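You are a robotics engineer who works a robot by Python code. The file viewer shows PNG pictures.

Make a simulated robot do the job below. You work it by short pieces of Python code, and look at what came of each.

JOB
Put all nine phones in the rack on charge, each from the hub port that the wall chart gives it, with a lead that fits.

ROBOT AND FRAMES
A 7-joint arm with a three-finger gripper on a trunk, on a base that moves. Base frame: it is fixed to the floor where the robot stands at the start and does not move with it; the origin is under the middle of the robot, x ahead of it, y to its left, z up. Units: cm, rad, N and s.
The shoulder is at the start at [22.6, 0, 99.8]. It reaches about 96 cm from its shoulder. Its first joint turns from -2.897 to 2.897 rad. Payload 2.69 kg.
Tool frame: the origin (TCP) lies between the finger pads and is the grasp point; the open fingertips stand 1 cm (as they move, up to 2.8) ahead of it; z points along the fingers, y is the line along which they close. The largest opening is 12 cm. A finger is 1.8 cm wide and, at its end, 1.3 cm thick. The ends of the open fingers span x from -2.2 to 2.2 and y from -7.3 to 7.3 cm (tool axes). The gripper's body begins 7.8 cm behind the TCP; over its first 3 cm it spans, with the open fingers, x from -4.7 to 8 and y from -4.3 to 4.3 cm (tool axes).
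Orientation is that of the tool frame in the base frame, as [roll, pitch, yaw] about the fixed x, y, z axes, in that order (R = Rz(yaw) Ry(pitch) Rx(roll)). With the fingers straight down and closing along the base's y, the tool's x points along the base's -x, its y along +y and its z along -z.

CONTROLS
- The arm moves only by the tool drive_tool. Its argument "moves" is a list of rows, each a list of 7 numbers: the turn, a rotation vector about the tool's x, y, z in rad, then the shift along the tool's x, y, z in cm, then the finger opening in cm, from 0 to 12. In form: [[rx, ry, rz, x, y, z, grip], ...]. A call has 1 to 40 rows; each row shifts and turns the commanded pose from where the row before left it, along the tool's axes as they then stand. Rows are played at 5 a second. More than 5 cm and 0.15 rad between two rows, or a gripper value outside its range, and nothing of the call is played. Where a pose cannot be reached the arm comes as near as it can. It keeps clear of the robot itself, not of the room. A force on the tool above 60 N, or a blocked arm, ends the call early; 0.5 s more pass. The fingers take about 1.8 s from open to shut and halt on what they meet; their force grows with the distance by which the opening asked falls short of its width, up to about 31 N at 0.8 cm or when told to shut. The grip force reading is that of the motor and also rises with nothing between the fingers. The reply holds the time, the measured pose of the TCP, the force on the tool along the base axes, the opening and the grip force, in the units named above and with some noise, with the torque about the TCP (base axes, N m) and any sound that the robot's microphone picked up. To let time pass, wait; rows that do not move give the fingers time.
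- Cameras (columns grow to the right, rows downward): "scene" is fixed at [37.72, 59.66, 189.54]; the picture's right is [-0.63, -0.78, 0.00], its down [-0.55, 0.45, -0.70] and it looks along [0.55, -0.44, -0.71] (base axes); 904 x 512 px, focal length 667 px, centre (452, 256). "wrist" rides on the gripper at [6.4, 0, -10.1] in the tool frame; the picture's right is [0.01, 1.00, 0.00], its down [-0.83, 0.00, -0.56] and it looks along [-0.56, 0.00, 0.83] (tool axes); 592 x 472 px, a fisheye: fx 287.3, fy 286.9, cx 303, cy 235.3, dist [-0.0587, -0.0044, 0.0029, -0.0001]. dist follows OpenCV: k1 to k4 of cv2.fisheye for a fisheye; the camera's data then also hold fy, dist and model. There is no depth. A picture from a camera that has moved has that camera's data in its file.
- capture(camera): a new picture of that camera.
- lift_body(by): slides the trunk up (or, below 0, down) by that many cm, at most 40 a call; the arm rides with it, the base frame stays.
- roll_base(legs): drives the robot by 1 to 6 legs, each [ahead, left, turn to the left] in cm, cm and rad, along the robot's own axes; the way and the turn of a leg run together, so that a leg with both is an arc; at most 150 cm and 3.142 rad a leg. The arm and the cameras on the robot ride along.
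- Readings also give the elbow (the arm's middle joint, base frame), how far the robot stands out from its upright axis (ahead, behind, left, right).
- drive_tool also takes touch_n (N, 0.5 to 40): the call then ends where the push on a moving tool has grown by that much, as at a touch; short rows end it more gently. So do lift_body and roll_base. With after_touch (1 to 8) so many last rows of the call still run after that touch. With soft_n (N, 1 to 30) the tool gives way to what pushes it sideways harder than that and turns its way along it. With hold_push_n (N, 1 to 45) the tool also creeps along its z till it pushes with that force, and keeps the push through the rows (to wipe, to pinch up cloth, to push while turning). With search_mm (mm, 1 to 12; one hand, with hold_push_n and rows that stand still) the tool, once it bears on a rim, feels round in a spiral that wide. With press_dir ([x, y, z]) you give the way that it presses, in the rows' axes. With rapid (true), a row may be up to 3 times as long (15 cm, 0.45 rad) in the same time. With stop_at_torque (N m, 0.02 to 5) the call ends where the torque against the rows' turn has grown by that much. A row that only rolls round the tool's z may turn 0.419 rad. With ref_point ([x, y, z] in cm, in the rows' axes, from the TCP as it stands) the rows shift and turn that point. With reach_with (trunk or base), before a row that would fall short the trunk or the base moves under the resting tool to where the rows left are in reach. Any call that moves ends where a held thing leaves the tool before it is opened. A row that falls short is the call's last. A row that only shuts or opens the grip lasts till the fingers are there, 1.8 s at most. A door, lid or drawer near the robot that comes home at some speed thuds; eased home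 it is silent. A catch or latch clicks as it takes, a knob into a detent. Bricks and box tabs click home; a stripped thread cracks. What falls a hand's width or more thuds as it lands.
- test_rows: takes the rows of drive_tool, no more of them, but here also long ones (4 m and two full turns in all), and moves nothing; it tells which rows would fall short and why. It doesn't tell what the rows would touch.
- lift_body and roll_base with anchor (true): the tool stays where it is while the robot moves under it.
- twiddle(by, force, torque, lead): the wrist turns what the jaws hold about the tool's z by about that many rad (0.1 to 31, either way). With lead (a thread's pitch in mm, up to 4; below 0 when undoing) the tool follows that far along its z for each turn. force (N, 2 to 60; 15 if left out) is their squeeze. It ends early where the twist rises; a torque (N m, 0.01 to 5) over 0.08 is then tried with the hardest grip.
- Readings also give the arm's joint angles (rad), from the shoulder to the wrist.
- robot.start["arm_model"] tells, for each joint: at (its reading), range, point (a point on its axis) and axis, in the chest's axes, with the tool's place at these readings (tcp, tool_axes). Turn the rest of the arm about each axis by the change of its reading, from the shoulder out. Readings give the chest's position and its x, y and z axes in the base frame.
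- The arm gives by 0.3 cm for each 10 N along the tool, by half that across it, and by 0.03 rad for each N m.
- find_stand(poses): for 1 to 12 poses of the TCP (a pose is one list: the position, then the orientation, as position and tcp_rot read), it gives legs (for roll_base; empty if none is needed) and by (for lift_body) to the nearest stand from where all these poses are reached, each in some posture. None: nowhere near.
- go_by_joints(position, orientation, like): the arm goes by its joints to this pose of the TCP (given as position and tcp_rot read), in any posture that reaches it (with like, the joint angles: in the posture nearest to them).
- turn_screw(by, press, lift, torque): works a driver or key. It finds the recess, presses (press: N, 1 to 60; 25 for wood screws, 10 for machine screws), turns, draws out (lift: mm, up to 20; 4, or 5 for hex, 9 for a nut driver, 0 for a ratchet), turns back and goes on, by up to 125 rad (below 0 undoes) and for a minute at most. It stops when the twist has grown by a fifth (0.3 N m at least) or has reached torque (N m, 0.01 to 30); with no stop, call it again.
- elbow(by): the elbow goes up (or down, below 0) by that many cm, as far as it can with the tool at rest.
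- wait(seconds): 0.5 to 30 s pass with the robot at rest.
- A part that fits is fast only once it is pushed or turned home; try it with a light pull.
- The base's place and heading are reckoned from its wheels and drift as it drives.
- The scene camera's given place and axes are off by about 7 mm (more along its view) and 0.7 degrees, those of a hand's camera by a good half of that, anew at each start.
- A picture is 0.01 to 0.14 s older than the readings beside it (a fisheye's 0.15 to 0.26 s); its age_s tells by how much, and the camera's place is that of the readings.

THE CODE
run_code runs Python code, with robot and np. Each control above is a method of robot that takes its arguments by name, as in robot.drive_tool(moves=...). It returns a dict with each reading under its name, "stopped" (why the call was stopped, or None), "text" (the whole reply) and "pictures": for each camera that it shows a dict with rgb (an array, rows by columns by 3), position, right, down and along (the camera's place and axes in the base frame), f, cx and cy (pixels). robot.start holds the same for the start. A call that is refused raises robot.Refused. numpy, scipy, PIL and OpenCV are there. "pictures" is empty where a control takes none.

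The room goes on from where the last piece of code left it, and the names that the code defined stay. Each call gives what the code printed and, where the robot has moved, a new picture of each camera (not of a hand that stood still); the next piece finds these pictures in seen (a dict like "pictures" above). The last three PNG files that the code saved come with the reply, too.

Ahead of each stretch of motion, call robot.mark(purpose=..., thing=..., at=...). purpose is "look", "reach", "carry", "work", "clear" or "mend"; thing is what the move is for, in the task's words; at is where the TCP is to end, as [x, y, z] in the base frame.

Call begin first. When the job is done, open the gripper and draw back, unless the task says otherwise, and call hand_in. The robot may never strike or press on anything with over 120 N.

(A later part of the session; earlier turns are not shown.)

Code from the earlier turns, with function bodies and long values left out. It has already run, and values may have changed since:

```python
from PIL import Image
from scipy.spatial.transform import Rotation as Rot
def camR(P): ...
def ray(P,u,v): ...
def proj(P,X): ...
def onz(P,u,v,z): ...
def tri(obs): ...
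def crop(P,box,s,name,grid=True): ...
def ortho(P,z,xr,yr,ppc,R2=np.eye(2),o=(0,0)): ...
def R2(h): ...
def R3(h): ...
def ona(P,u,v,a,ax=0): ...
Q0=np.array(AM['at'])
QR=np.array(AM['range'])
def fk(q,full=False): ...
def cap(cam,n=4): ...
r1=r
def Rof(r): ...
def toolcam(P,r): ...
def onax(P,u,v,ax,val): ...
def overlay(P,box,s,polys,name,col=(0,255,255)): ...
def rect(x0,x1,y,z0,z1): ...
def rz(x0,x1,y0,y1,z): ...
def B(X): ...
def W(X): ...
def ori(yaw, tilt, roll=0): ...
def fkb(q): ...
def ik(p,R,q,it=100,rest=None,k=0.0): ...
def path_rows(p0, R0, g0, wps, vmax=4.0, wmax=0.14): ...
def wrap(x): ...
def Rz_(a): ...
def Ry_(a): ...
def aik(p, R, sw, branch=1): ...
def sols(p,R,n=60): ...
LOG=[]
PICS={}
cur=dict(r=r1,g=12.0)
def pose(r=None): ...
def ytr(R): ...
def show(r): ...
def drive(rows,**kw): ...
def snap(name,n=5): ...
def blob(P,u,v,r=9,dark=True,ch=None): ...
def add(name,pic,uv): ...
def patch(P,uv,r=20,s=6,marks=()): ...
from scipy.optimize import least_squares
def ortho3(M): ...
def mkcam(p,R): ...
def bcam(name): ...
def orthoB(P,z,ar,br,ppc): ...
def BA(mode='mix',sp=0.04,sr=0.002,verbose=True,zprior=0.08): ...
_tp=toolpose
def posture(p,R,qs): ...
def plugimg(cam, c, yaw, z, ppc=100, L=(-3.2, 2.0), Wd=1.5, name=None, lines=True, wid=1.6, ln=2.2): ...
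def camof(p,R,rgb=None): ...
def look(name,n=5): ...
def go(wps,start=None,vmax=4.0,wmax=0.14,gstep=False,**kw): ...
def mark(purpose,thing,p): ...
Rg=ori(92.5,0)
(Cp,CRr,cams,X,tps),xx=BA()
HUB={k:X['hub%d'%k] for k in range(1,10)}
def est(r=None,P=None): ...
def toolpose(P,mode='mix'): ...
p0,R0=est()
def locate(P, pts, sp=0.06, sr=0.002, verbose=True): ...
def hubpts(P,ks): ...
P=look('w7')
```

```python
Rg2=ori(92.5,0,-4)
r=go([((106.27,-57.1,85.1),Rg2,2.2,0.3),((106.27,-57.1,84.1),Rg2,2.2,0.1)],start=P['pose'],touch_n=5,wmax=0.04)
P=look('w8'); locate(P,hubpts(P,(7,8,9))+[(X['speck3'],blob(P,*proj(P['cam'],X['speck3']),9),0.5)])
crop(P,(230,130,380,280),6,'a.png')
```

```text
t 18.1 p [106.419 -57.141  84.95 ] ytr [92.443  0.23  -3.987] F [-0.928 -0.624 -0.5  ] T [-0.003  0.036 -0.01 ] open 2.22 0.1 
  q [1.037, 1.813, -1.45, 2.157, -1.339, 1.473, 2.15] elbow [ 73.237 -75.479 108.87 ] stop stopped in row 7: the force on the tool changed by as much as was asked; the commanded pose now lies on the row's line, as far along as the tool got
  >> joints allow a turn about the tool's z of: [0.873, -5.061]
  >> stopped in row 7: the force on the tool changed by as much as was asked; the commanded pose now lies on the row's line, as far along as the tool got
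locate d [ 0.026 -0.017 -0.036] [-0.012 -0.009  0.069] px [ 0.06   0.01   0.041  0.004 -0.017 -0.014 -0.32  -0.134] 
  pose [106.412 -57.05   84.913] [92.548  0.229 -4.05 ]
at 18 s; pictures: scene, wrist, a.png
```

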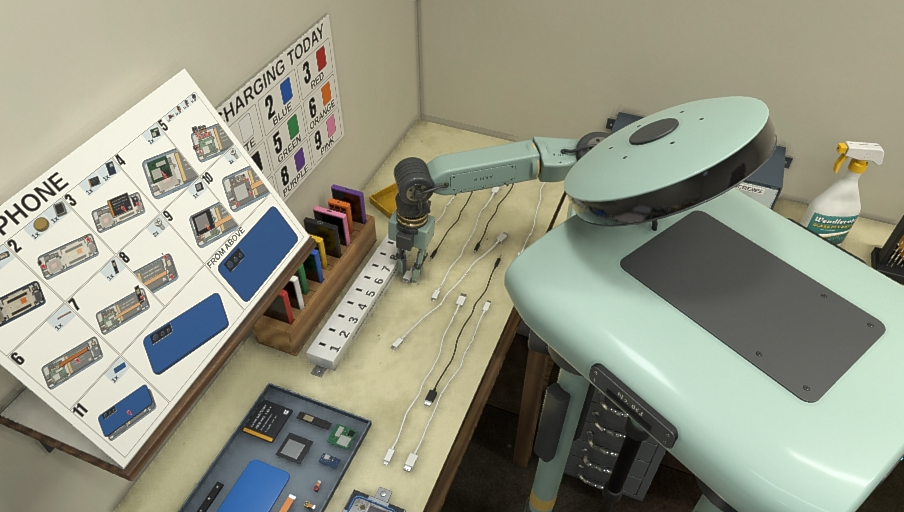

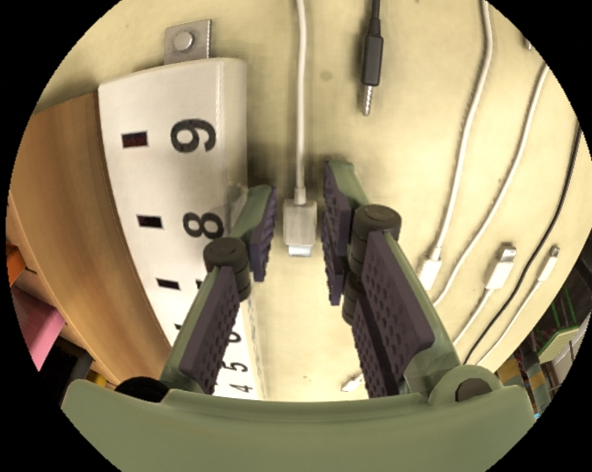

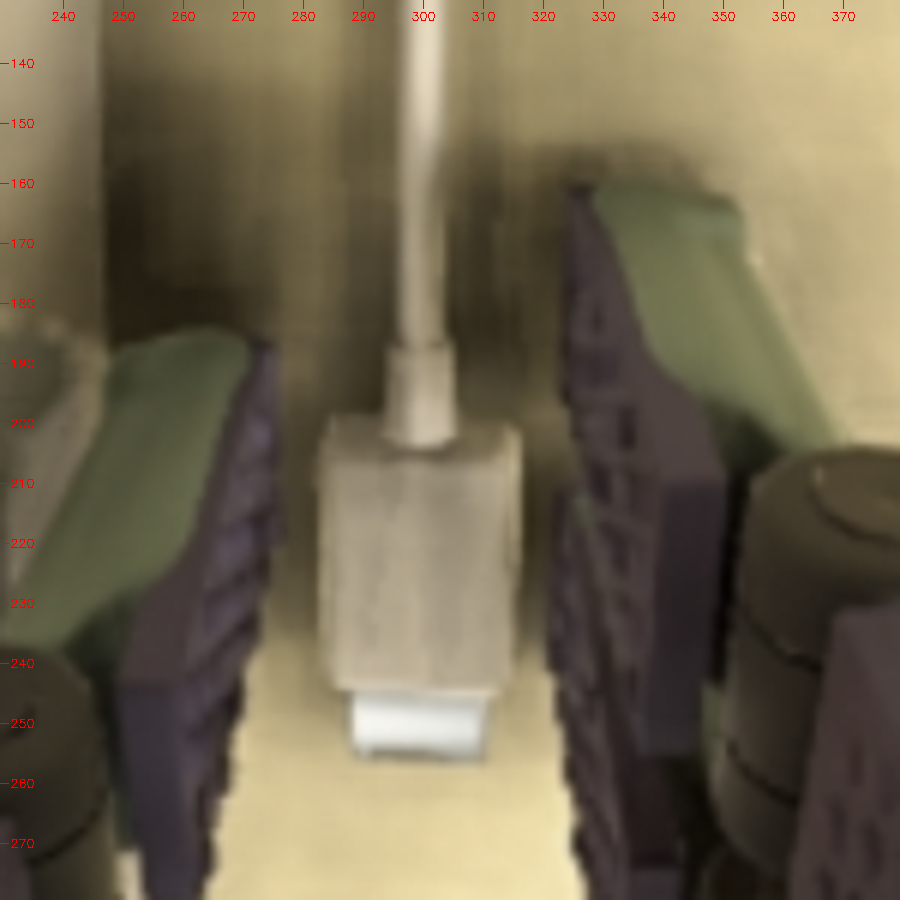

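```python
p0,R0=P['pose']
rows,_=path_rows(p0,R0,1.85,[(p0+[0,0,0.0001],R0,1.85),(p0+[0,0,0.0002],R0,1.85),((106.38,-57.08,84.3),R0,1.85,0.05)])
r=drive(rows,touch_n=5)
P=look('w9'); locate(P,hubpts(P,(7,8,9))+[(X['speck3'],blob(P,*proj(P['cam'],X['speck3']),9),0.5)])
crop(P,(230,130,380,280),6,'a.png')
```

```text
t 20.0 p [106.579 -57.163  84.95 ] ytr [92.443  0.23  -3.987] F [ 1.03  -0.008  0.4  ] T [-0.016  0.032 -0.01 ] open 1.83 0.1 
  q [1.035, 1.813, -1.452, 2.154, -1.339, 1.473, 2.149] elbow [ 73.237 -75.479 108.87 ] stop stopped in row 7: the force on the tool changed by as much as was asked; the commanded pose now lies on the row's line, as far along as the tool got
  >> joints allow a turn about the tool's z of: [0.873, -5.061]
  >> stopped in row 7: the force on the tool changed by as much as was asked; the commanded pose now lies on the row's line, as far along as the tool got
locate d [-0.071 -0.025 -0.041] [-0.019  0.008  0.049] px [ 0.116  0.023  0.035 -0.03  -0.051 -0.014 -0.072 -0.081] 
  pose [106.495 -57.14   84.875] [92.486  0.212 -4.017]
at 20 s; pictures: scene, wrist, a.png
```

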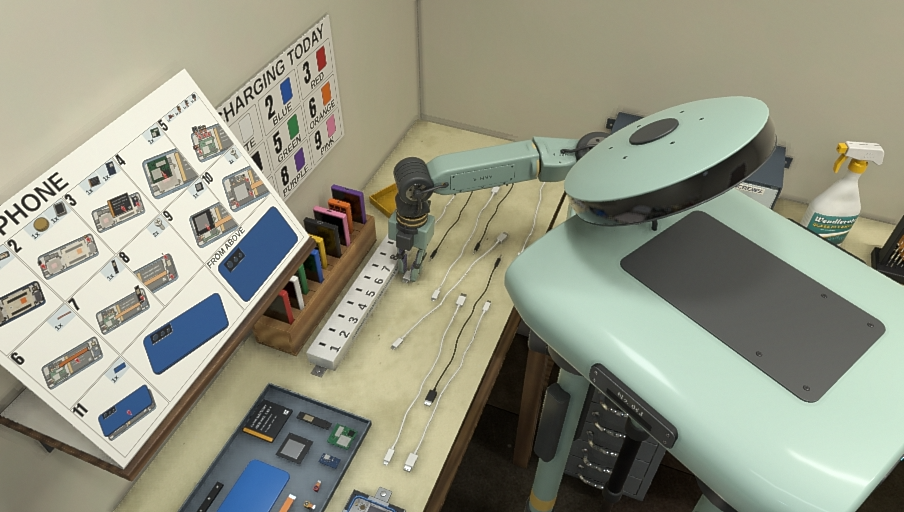

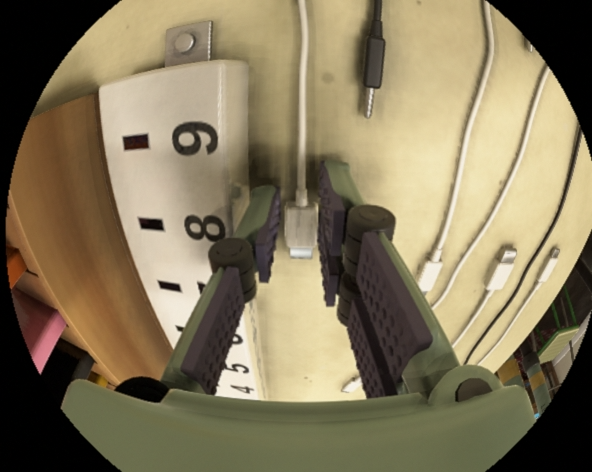

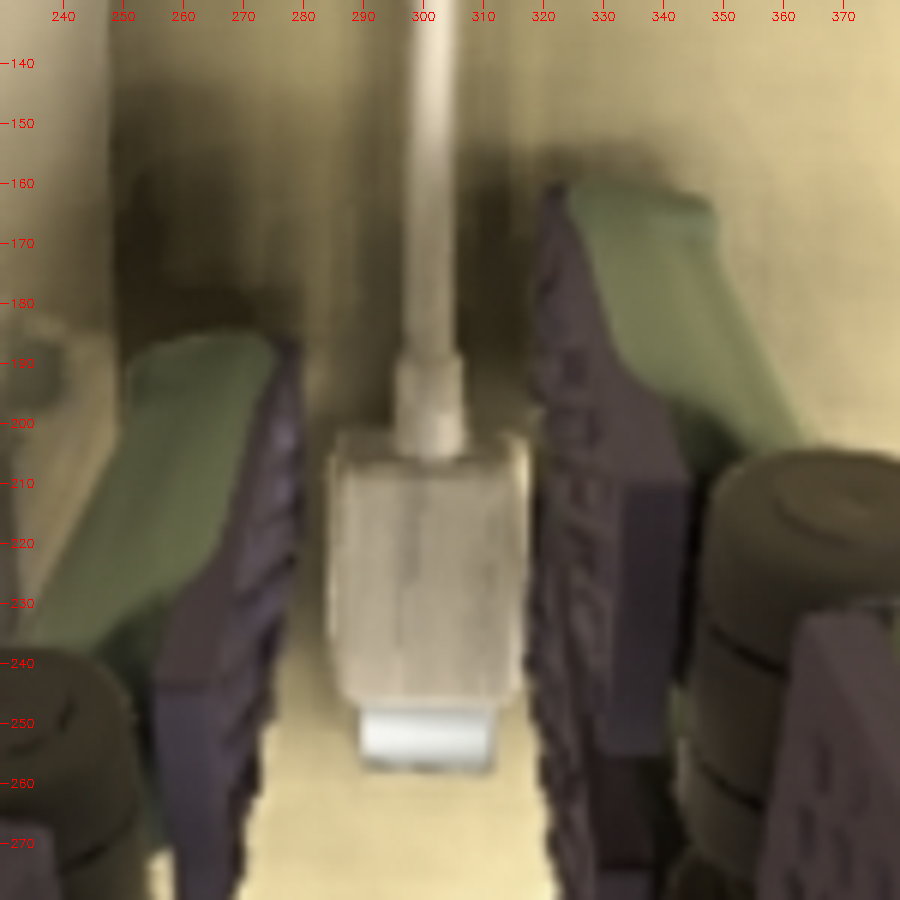

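```python
p0,R0=P['pose']
R1=ori(92.5,0,-1.5); p1=np.array([106.47,-57.1,84.76])
rows,_=path_rows(p0,R0,1.85,[(p1,R1,1.85)])
Z=lambda g:[0,0,0,0,0,0,g]
rows+=[Z(1.85),Z(1.15),Z(1.15)]
r=drive(rows)
mark('carry','first white lead, USB plug to hub port 1',(113.05,-33,88))
rows,_=path_rows(p1,R1,1.15,[(p1+[-0.3,0,1.5],R1,1.15,0.8),((105,-56,91),ori(92.5,0),1.15,2.0)])
r=drive(rows+[Z(1.15)])
P=look('w10')
crop(P,(230,130,380,280),6,'a.png')
```

```text
t 21.5 p [106.473 -57.31   84.81 ] ytr [92.457  0.115 -1.352] F [-0.719 -0.053  1.7  ] T [-0.005  0.072  0.02 ] open 1.61 13.1 
  q [1.009, 1.824, -1.468, 2.126, -1.316, 1.503, 2.143] elbow [ 74.552 -74.902 109.2  ] stop None
  >> mean force: [-0.15, -0.11, 2.29]
  >> joints allow a turn about the tool's z of: [0.873, -5.061]
t 23.0 p [105.072 -55.908  90.75 ] ytr [92.574 -0.    -0.206] F [ 0.484 -0.159  0.2  ] T [-0.039  0.033  0.   ] open 1.61 13.7 
  q [1.026, 1.904, -1.337, 2.119, -1.169, 1.585, 2.154] elbow [ 73.853 -74.208 112.1  ] stop None
  >> joints allow a turn about the tool's z of: [0.873, -5.236]
at 23 s; pictures: scene, wrist, a.png
```

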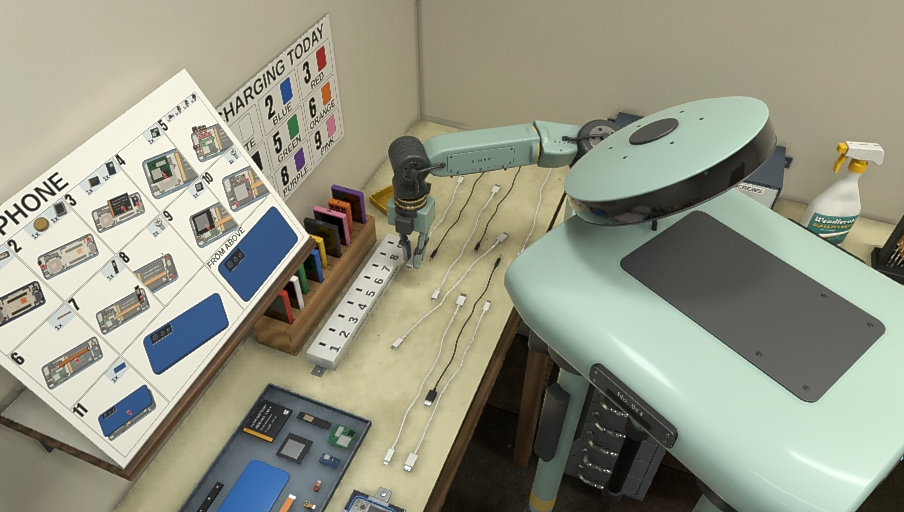

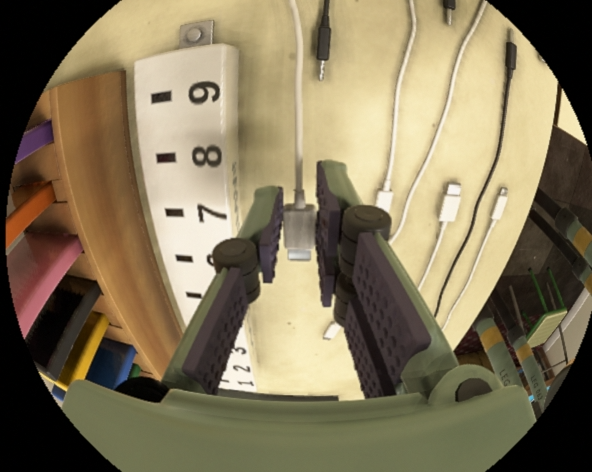

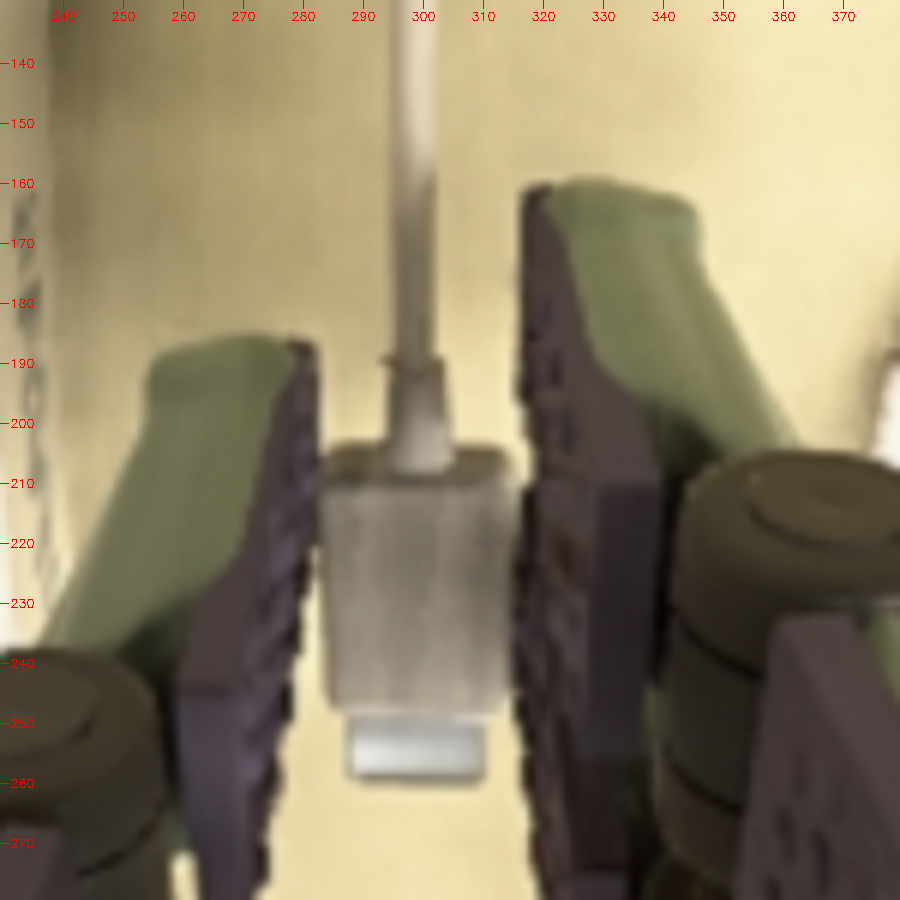

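```python
c9=PICS['w9']['cam']
rb=onz(c9,308,201.5,81.85); rt=onax(c9,308,208,1,rb[1]); print(rb,rt,onz(c9,301,247,rt[2]),onz(c9,301,258,rt[2]-0.17))
tc=P['tc']
for zt_ in (2.15,2.3): print([onax(tc,u,v,2,zt_) for u,v in [(299,210),(299,248.5)]],onax(tc,299,259.5,2,zt_+0.17),onax(tc,299,203.3,2,zt_+0.75))
def test(wps,start=None,vmax=4.0,wmax=0.14):
    p0,R0=start or est(); rows,poses=path_rows(p0,R0,cur['g'],wps,vmax,wmax)
    q=cur['r']['joint angles']
    for p,R in poses: q,e1,e2=ik(p,R,q)
    print(len(rows),'rows; own ik',q,fkb(q)[2][3],'|',robot.test_rows(moves=rows[:40])['text'])
    return rows
g=1.15
wps=[((101,-49,96),ori(150,0),g),((99.5,-43,97),ori(215,-8),g),((102,-37,93),ori(265,-45),g),((104.3,-34.5,88),ori(270,-68),g)]
rows=test(wps)
```

```text
[106.275 -57.081  81.85 ] [106.239 -57.081  82.512] [106.46  -54.781  82.512] [106.433 -53.923  82.342]
[array([-0.066, -0.001,  2.15 ]), array([-2.282, -0.001,  2.15 ])] [-3.131 -0.004  2.32 ] [-0.106 -0.009  2.9  ]
[array([-0.149, -0.002,  2.3  ]), array([-2.393, -0.003,  2.3  ])] [-3.251 -0.006  2.47 ] [-0.184 -0.011  3.05 ]
28 rows; own ik [ 0.782  0.649 -1.024  2.21  -1.208  1.643 -0.711] [ 78.425 -62.116  72.21 ] | every row is in reach
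at 23 s; pictures: scene, wrist
```

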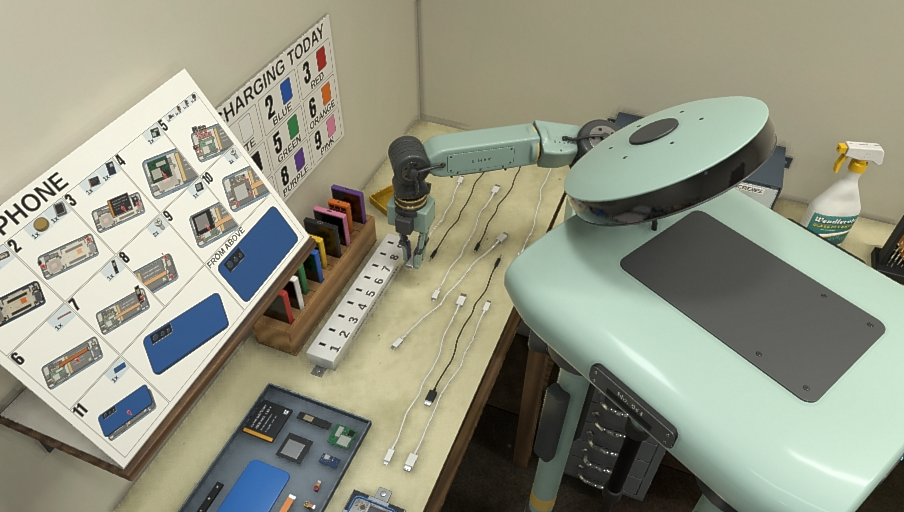

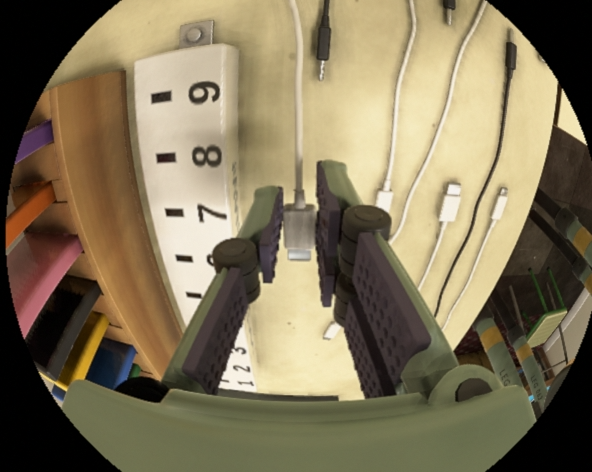

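```python
r=go([((101,-49,96),ori(150,0),g),((99.5,-43,97),ori(215,-5),g),((101,-39,95.5),ori(255,-25),g)])
P=look('w11')
def simq(q,rows,w=np.ones(7),k=0,rest=None):
    q=np.array(q,float); p,R=fkb(q)[:2]; Wi=np.diag(1/np.asarray(w)); out=[]
    for row in rows:
        p=p+R@np.array(row[3:6]); R=R@Rot.from_rotvec(row[:3]).as_matrix()
        for i in range(4):
            pp,RR,pts,axs=fkb(q); e=np.r_[(p-pp)/30,Rot.from_matrix(R@RR.T).as_rotvec()]
            J=np.vstack([np.cross(axs,pp-pts).T/30,axs.T]); Ji=Wi@J.T@np.linalg.inv(J@Wi@J.T+1e-6*np.eye(6)); dq=Ji@e
            if k and i==0: dq+=k*(np.eye(7)-Ji@J)@(rest-q)
            q=q+dq
        out.append(q.copy())
    return out
qs=[r1['joint angles']]+[l[2]['joint angles'] for l in LOG]
for i in (0,1,2,3,len(LOG)-2,len(LOG)-1):
    print(i,np.array(qs[i+1]),simq(qs[i],LOG[i][0])[-1],simq(qs[i],LOG[i][0],w=[1,1,1,1,.2,.2,.2])[-1],sep='\n   ')
```

```text
t 28.2 p [101.077 -38.964  95.52 ] ytr [-105.322  -24.752   -0.031] F [ 0.655  0.549 -0.2  ] T [-0.023 -0.021  0.   ] open 1.65 13.6 
  q [0.778, 1.466, -0.941, 2.33, -1.101, 1.667, -0.168] elbow [ 81.883 -74.109  97.7  ] stop None
  >> joints allow a turn about the tool's z of: [3.665, -2.967]
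0
   [ 0.457  2.026 -0.949  2.211 -0.834  1.721  0.23 ]
   [ 0.581  2.197 -0.983  2.206 -0.74   1.586  0.093]
   [ 0.41   1.984 -0.936  2.206 -0.853  1.772  0.276]
1
   [ 0.96   2.005 -1.012  2.162 -0.89   1.74   1.225]
   [ 1.062  2.148 -1.062  2.166 -0.818  1.602  1.109]
   [ 0.884  1.887 -0.975  2.166 -0.953  1.841  1.305]
2
   [ 0.976  2.005 -1.236  1.906 -1.051  1.724  2.105]
   [ 1.033  2.187 -1.35   1.9   -0.919  1.558  1.991]
   [ 0.976  2.011 -1.248  1.9   -1.044  1.71   2.092]
3
   [ 0.998  1.871 -1.407  2.086 -1.23   1.559  2.126]
   [ 0.996  1.876 -1.402  2.077 -1.225  1.565  2.123]
   [ 0.999  1.889 -1.41   2.077 -1.217  1.552  2.118]
9
   [ 1.026  1.904 -1.337  2.119 -1.169  1.585  2.154]
   [ 1.024  1.901 -1.332  2.106 -1.166  1.6    2.146]
   [ 1.023  1.897 -1.33   2.106 -1.168  1.604  2.148]
10
   [ 0.778  1.466 -0.941  2.33  -1.101  1.667 -0.168]
   [ 0.678  1.328 -0.856  2.335 -1.165  1.814 -0.102]
   [ 0.94   1.71  -1.071  2.335 -0.973  1.407 -0.323]
at 28 s; pictures: scene, wrist
```

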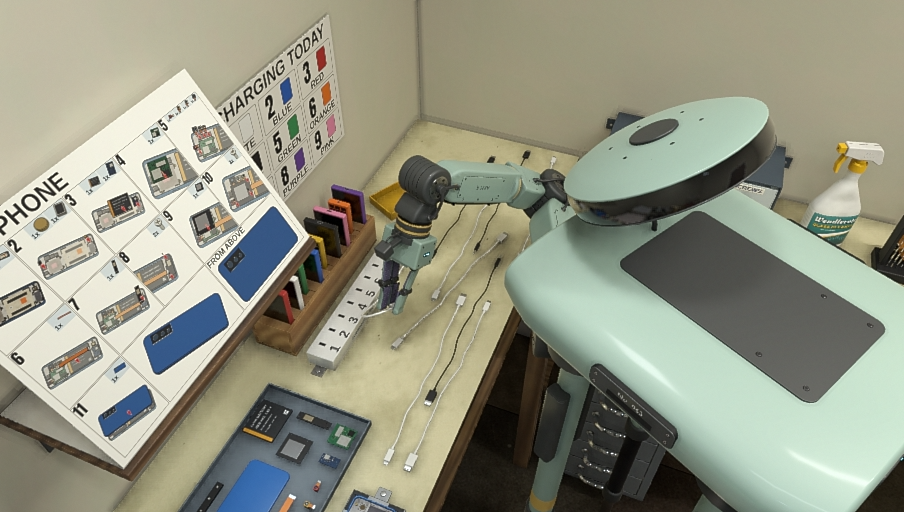

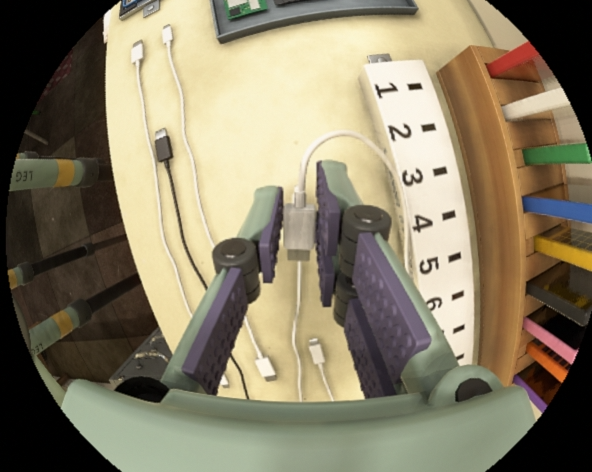

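```python
idx=(0,1,2,3,9,10)
mid=QR.mean(1)
best=[]
for w7 in (1,0.6,0.4,0.25):
  for nm,rest in (('none',None),('start',Q0),('mid',mid),('call',None)):
    for k in ((0,) if nm=='none' else (0.01,0.03,0.08)):
        e=[]
        for i in idx:
            q=simq(qs[i],LOG[i][0],w=[1,1,1,1,w7,w7,w7],k=k,rest=np.array(qs[i]) if nm=='call' else rest)[-1]; e.append(q[1]-qs[i+1][1])
        best.append((np.linalg.norm(e),w7,nm,k,np.array(e)))
best.sort(key=lambda x:x[0])
for b in best[:6]: print(b)
def raise_elbow(q,dz):
    q=np.array(q,float); p,R,pts,_=fkb(q); zt_=pts[3][2]+dz
    for i in range(300):
        pp,RR,pts,axs=fkb(q); J=np.vstack([np.cross(axs,pp-pts).T/30,axs.T]); n=np.linalg.svd(J)[2][-1]
        s=np.sign((fkb(q+1e-3*n)[2][3][2]-pts[3][2])*dz); qn=q+0.01*s*n
        if (qn<QR[:,0]).any() or (qn>QR[:,1]).any() or (zt_-pts[3][2])*dz<0: break
        q=ik(p,R,qn,3)[0]
    return q
p0,R0=est()
rows,_=path_rows(p0,R0,g,[((104.3,-34.5,88),ori(270,-68),g),((113,-33,89),ori(270,-58),g)])
for dz in (0,12,18,22):
    q=raise_elbow(cur['r']['joint angles'],dz) if dz else cur['r']['joint angles']
    o=simq(q,rows,w=[1,1,1,1,.6,.6,.6]); print(dz,q,[round(fkb(x)[2][3][2],1) for x in o],o[-1])
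```

```text
(np.float64(0.10588412591217582), 0.4, 'mid', 0.01, array([-0.028, -0.093,  0.01 , -0.005, -0.04 , -0.01 ]))
(np.float64(0.11252305426071546), 0.6, 'mid', 0.01, array([ 0.048,  0.006,  0.087,  0.002, -0.019, -0.049]))
(np.float64(0.11640352200151449), 0.4, 'call', 0.08, array([ 0.027, -0.026,  0.063,  0.013, -0.006,  0.089]))
(np.float64(0.11958189649883735), 0.4, 'call', 0.03, array([ 0.031, -0.026,  0.066,  0.013, -0.005,  0.09 ]))
(np.float64(0.12226405608184393), 0.4, 'call', 0.01, array([ 0.032, -0.027,  0.067,  0.013, -0.005,  0.092]))
(np.float64(0.12409473855003952), 0.4, 'none', 0, array([ 0.033, -0.027,  0.067,  0.013, -0.005,  0.094]))
0 [0.778, 1.466, -0.941, 2.33, -1.101, 1.667, -0.168] [np.float64(94.2), np.float64(90.4), np.float64(86.6), np.float64(83.0), np.float64(79.6), np.float64(76.7), np.float64(79.1), np.float64(81.5), np.float64(83.8)] [ 0.629  1.071 -1.144  1.976 -1.157  1.425 -0.773]
12 [ 0.992  1.819 -1.105  2.33  -0.903  1.318 -0.39 ] [np.float64(106.7), np.float64(103.1), np.float64(99.4), np.float64(95.5), np.float64(91.7), np.float64(88.1), np.float64(90.0), np.float64(91.9), np.float64(93.8)] [ 0.732  1.387 -1.399  1.976 -0.885  1.143 -0.953]
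18 [ 1.084  2.005 -1.163  2.33  -0.768  1.166 -0.535] [np.float64(113.0), np.float64(109.6), np.float64(105.8), np.float64(101.9), np.float64(97.8), np.float64(93.7), np.float64(95.5), np.float64(97.2), np.float64(98.9)] [ 0.75   1.541 -1.503  1.976 -0.727  1.031 -1.073]
22 [ 1.146  2.136 -1.194  2.33  -0.655  1.073 -0.654] [np.float64(117.2), np.float64(113.9), np.float64(110.2), np.float64(106.1), np.float64(101.8), np.float64(97.5), np.float64(99.2), np.float64(100.9), np.float64(102.4)] [ 0.754  1.645 -1.572  1.976 -0.605  0.967 -1.171]
at 28 s; pictures: none, as the robot has not moved
```

```python
r=robot.elbow(by=20); cur['r']=r; show(r); LOG.append((None,{},{k:v for k,v in r.items() if k!='pictures'}))
tipT=np.array([-3.2,0,2.55])
def tcp_for(tipW,R,tipT): return np.asarray(tipW,float)-R@tipT
Rp=ori(270,-70)
pt=tcp_for((104.3,-30.5,83.3),Rp,tipT); print(pt)
p0,R0=est()
rows,_=path_rows(p0,R0,g,[(pt+[0,0,3],ori(270,-62),g),(pt,Rp,g,1.5)],wmax=0.12)
r=drive(rows+[Z(g)])
P=look('w12'); print(P['pose'][0]+P['pose'][1]@tipT)
S_=cap('scene',3); crop(S_,(290,200,490,400),5,'a.png')
```

```text
t 29.9 p [101.09  -38.983  95.51 ] ytr [-105.298  -24.695   -0.083] F [-0.167 -1.514  0.8  ] T [-0.035  0.02  -0.04 ] open 1.6 13.4 
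  q [1.114, 2.065, -1.176, 2.328, -0.719, 1.122, -0.585] elbow [ 70.901 -72.135 117.86 ] stop None
[104.3   -31.802  87.179]
t 31.9 p [104.271 -31.878  87.27 ] ytr [-89.855 -70.302  -0.127] F [0.606 0.462 0.6  ] T [-0.01  -0.017  0.01 ] open 1.64 12.9 
  q [0.988, 1.283, -1.564, 2.236, -0.782, 0.993, -1.087] elbow [ 75.459 -74.496  89.68 ] stop None
  >> joints allow a turn about the tool's z of: [5.236, -2.269]
[104.251 -30.523  83.488]
at 32 s; pictures: scene, wrist, a.png
```

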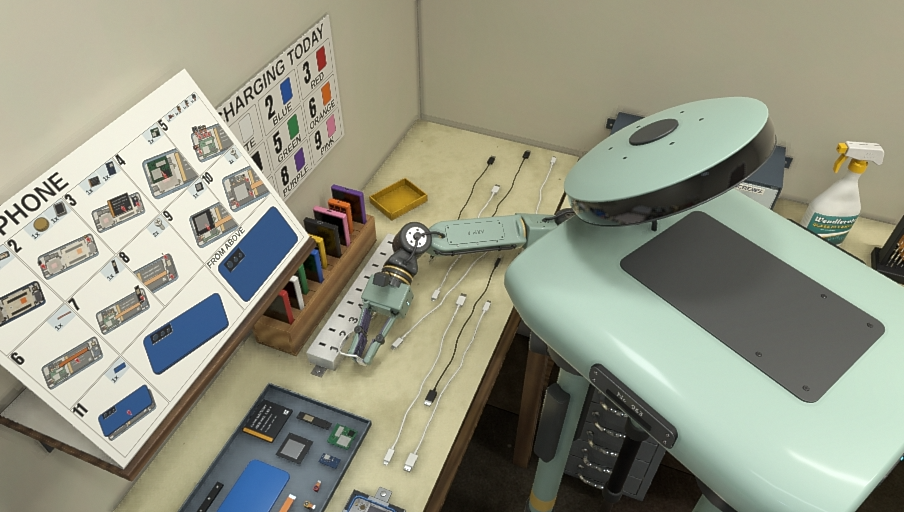

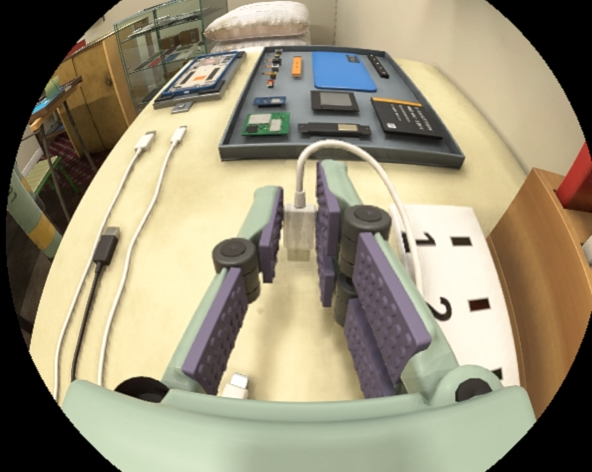

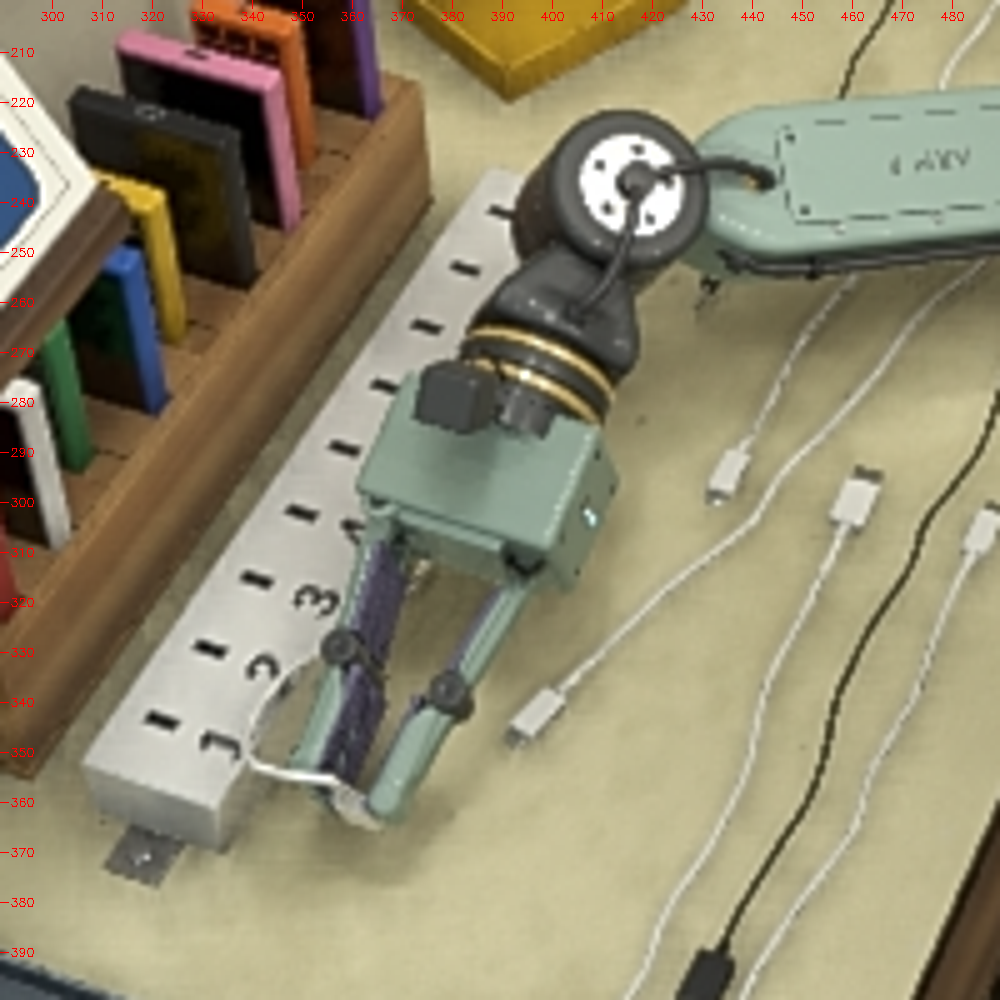

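```python
def keep(r,rows=None,kw={}): cur['r']=r; show(r); LOG.append((rows,kw,{k:v for k,v in r.items() if k!='pictures'})); return r
for w7 in (1,1.5,2,3): print(w7,simq(LOG[-2][2]['joint angles'],LOG[-1][0],w=[1,1,1,1,w7,w7,w7])[-1])
keep(robot.elbow(by=18))
P=look('w13'); 
locate(P,hubpts(P,(1,2)))
p0,R0=P['pose']; print('tip',p0+R0@tipT)
```

```text
1 [ 0.986  1.342 -1.589  2.238 -0.732  0.951 -1.133]
1.5 [ 0.986  1.28  -1.559  2.238 -0.793  0.994 -1.078]
2 [ 0.985  1.24  -1.539  2.238 -0.829  1.023 -1.046]
3 [ 0.983  1.192 -1.515  2.238 -0.871  1.059 -1.01 ]
t 33.5 p [104.293 -31.879  87.29 ] ytr [-90.017 -70.073  -0.07 ] F [-0.409 -0.113 -0.6  ] T [ 0.009 -0.005 -0.04 ] open 1.6 13.4 
  q [0.915, 1.827, -1.843, 2.234, -0.077, 0.752, -1.745] elbow [ 77.461 -74.939 108.1  ] stop None
locate d [-0.075 -0.131 -0.099] [-0.008  0.052 -0.044] px [-0.085  0.01   0.02   0.097] 
  pose [104.254 -31.948  87.17 ] [-90.042 -70.08   -0.175]
tip [104.243 -30.64   83.292]
at 34 s; pictures: scene, wrist
```

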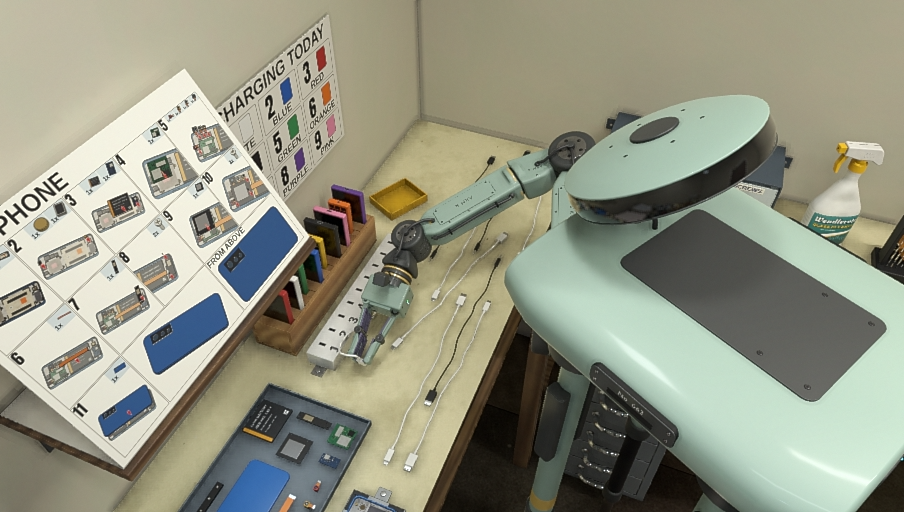

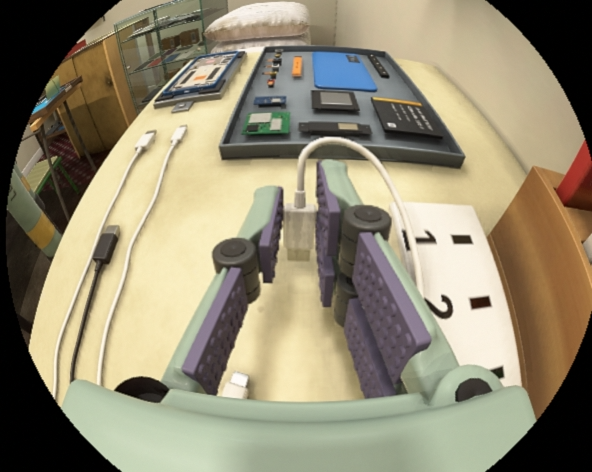

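```python
mark('work','stand the USB plug upright in the fingers',p0+[0,-1,-1.3])
tip=p0+R0@tipT
r=go([(p0+[0,0,82.3-tip[2]],R0,g,0.5),(p0+[0,0,81.4-tip[2]],R0,g,0.08)],start=(p0,R0),touch_n=3)
P=look('w14'); locate(P,hubpts(P,(1,2))); p0,R0=P['pose']; print('tip',p0+R0@tipT)
Image.fromarray(np.hstack([crop(PICS['w13'],(260,170,340,290),7,None),crop(P,(260,170,340,290),7,None)])).save('a.png')
```

```text
t 35.9 p [104.264 -31.909  85.92 ] ytr [-90.017 -70.073  -0.07 ] F [-0.163  0.322  0.5  ] T [ 0.017 -0.01  -0.02 ] open 1.6 12.7 
  q [0.904, 1.803, -1.871, 2.227, -0.105, 0.744, -1.754] elbow [ 78.265 -75.061 107.24 ] stop stopped in row 9: the force on the tool changed by as much as was asked; the commanded pose now lies on the row's line, as far along as the tool got
  >> joints allow a turn about the tool's z of: [5.236, -2.094]
  >> stopped in row 9: the force on the tool changed by as much as was asked; the commanded pose now lies on the row's line, as far along as the tool got
locate d [-0.017 -0.136 -0.068] [-0.006  0.034 -0.043] px [-0.055  0.04   0.04   0.056] 
  pose [104.293 -31.971  85.806] [-89.963 -70.051  -0.124]
tip [104.284 -30.666  81.928]
at 36 s; pictures: scene, wrist, a.png
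```

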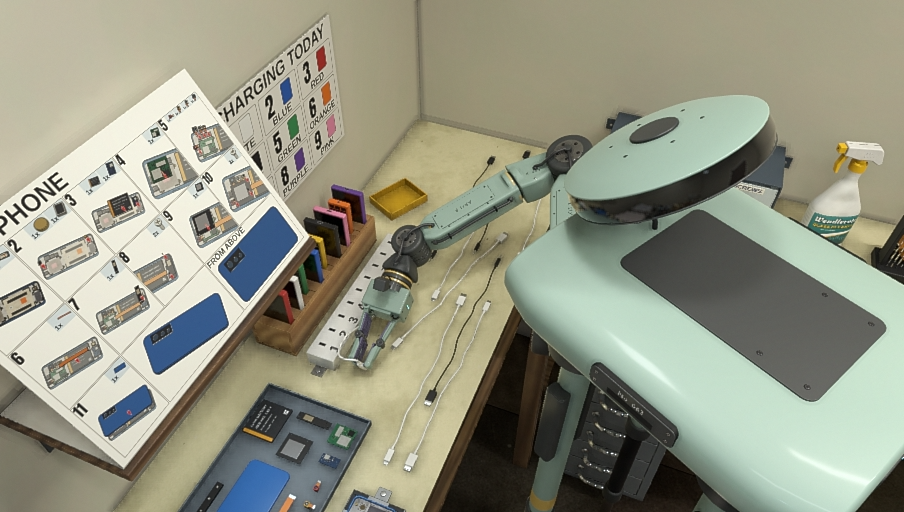

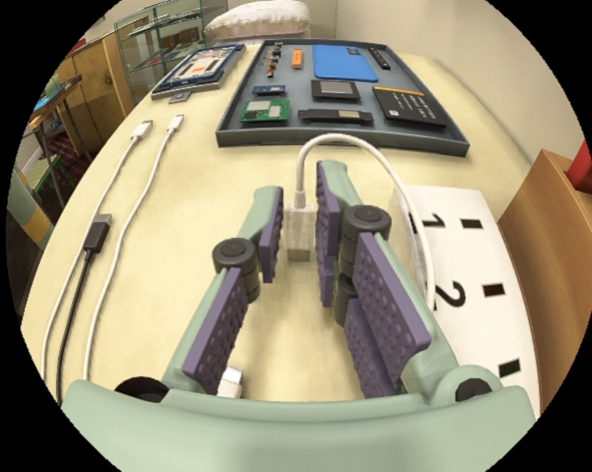

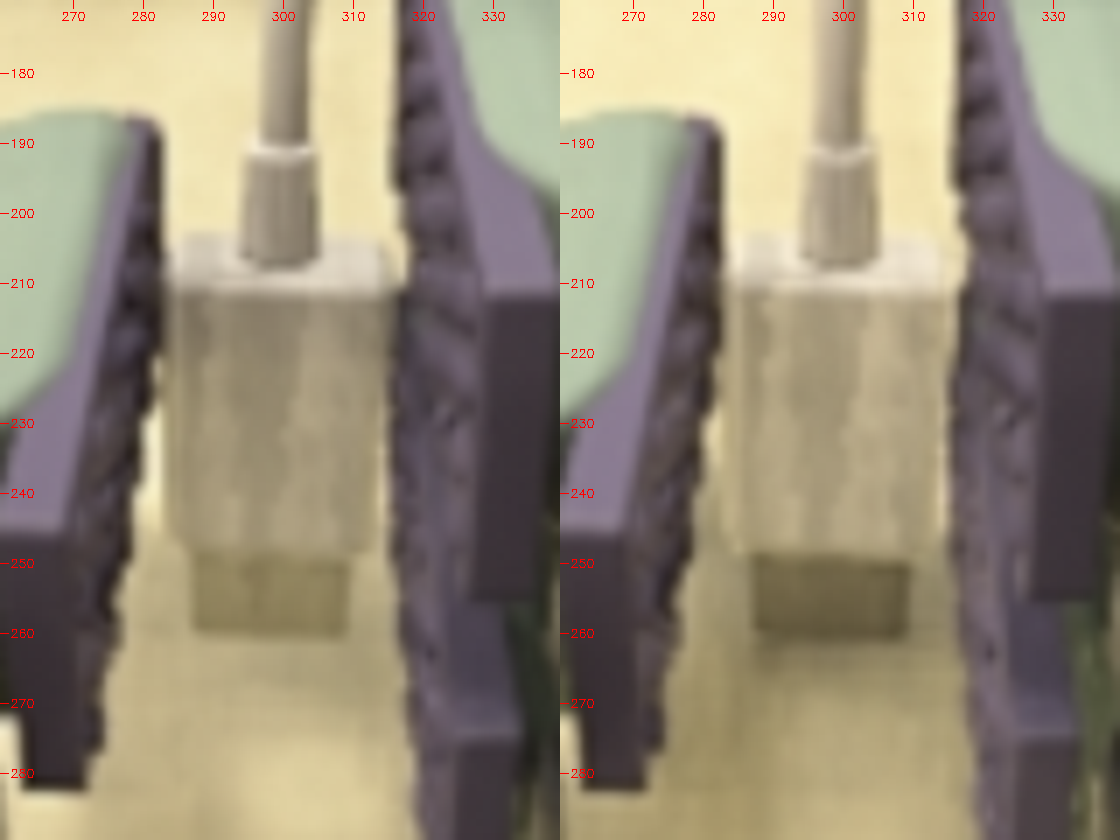

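```python
down=lambda R:[float(x) for x in R.T@np.array([0,0,-1.])]
rows,_=path_rows(p0,R0,g,[(p0+[0,-0.9,0.08],R0,g,0.13)])
r=drive([Z(g),Z(g)]+rows+[Z(g)],hold_push_n=8,press_dir=down(R0))
P=look('w15'); locate(P,hubpts(P,(1,2))); p0,R0=P['pose']; print('tip',p0+R0@tipT)
Image.fromarray(np.hstack([crop(PICS['w14'],(260,170,340,290),7,None),crop(P,(260,170,340,290),7,None)])).save('a.png')
S_=cap('scene',3); crop(S_,(330,320,400,380),12,'b.png')
```

```text
t 38.3 p [104.206 -32.623  85.9  ] ytr [-89.736 -70.646  -0.106] F [-0.237  3.236  6.3  ] T [ 0.236 -0.03  -0.01 ] open 1.6 14.0 
  q [0.922, 1.792, -1.873, 2.22, -0.108, 0.768, -1.761] elbow [ 77.661 -75.581 106.97 ] stop None
  >> joints allow a turn about the tool's z of: [5.236, -2.094]
locate d [-0.042 -0.057 -0.12 ] [-0.01   0.051 -0.028] px [-0.039  0.091 -0.013 -0.005] 
  pose [104.112 -32.591  85.81 ] [-89.781 -70.624  -0.2  ]
tip [104.093 -31.247  81.945]
at 38 s; pictures: scene, wrist, a.png, b.png
```

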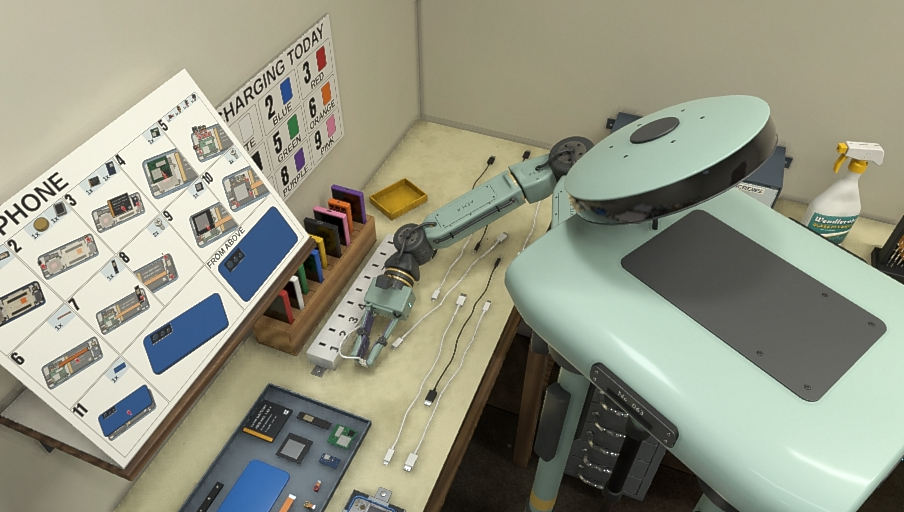

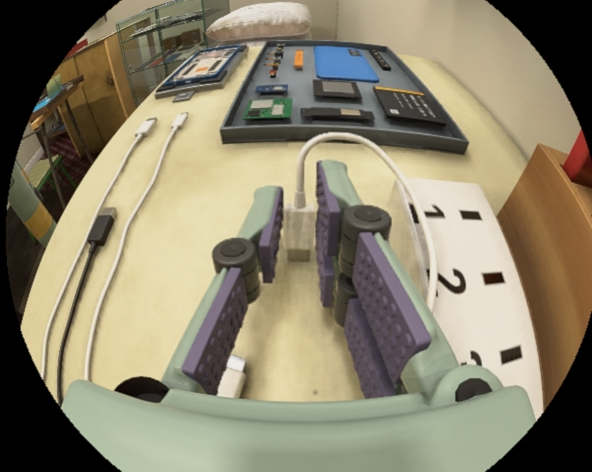

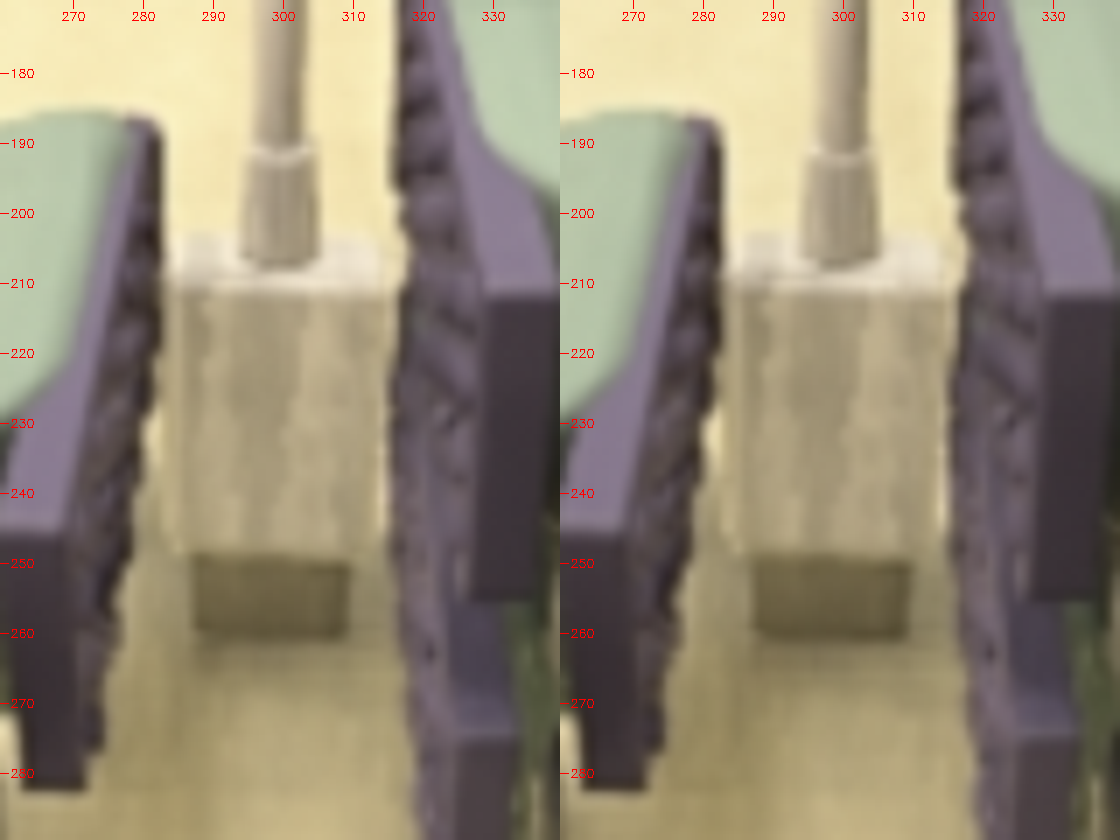

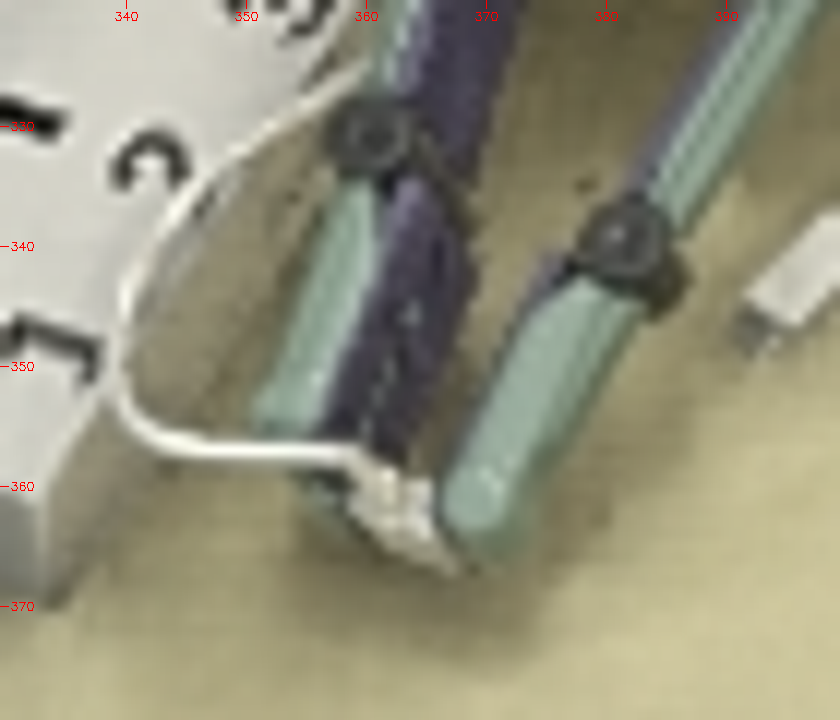

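```python
tip=p0+R0@tipT
Rq=ori(270,-80)
tipq=np.array([104.1,tip[1],81.88]); pq=tcp_for(tipq,Rq,tipT); print(pq,'box',pq+Rq@np.array([-4.7,0,-9]))
rows,_=path_rows(p0,R0,g,[(pq+[0,0,0.15],Rq,g)],wmax=0.06)
r=drive(rows+[Z(g)])
rows,_=path_rows(pq,Rq,g,[(pq+[0,-1.0,0.0],Rq,g,0.13)])
r=drive([Z(g)]*4+rows+[Z(g)],hold_push_n=13,press_dir=down(Rq))
P=look('w16'); locate(P,hubpts(P,(1,2))); p0,R0=P['pose']; print('tip',p0+R0@tipT)
Image.fromarray(np.hstack([crop(PICS['w14'],(260,170,340,290),7,None),crop(P,(260,170,340,290),7,None)])).save('a.png')
S_=cap('scene',3); crop(S_,(330,320,400,380),12,'b.png')
```

```text
[104.1   -33.203  85.474] box [104.1   -42.882  82.408]
t 39.2 p [104.075 -33.422  85.66 ] ytr [-89.774 -79.814   0.128] F [-0.559  3.074  5.9  ] T [ 0.192 -0.005 -0.02 ] open 1.6 13.0 
  q [0.958, 1.639, -1.902, 2.173, -0.096, 0.843, -1.833] elbow [ 76.055 -75.798 101.19 ] stop None
  >> joints allow a turn about the tool's z of: [5.585, -2.094]
t 42.1 p [104.159 -34.147  85.49 ] ytr [-89.769 -80.273   0.199] F [-0.51   3.161 10.8  ] T [ 0.361 -0.032 -0.01 ] open 1.63 13.4 
  q [0.974, 1.632, -1.906, 2.157, -0.101, 0.873, -1.838] elbow [ 75.824 -76.288 100.97 ] stop None
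  >> joints allow a turn about the tool's z of: [5.585, -2.094]
locate d [ 0.01  -0.105 -0.118] [-0.016  0.049 -0.041] px [-0.027  0.077  0.032  0.034] 
  pose [104.159 -34.209  85.332] [-89.831 -80.186   0.119]
tip [104.161 -32.242  81.744]
at 42 s; pictures: scene, wrist, a.png, b.png
```

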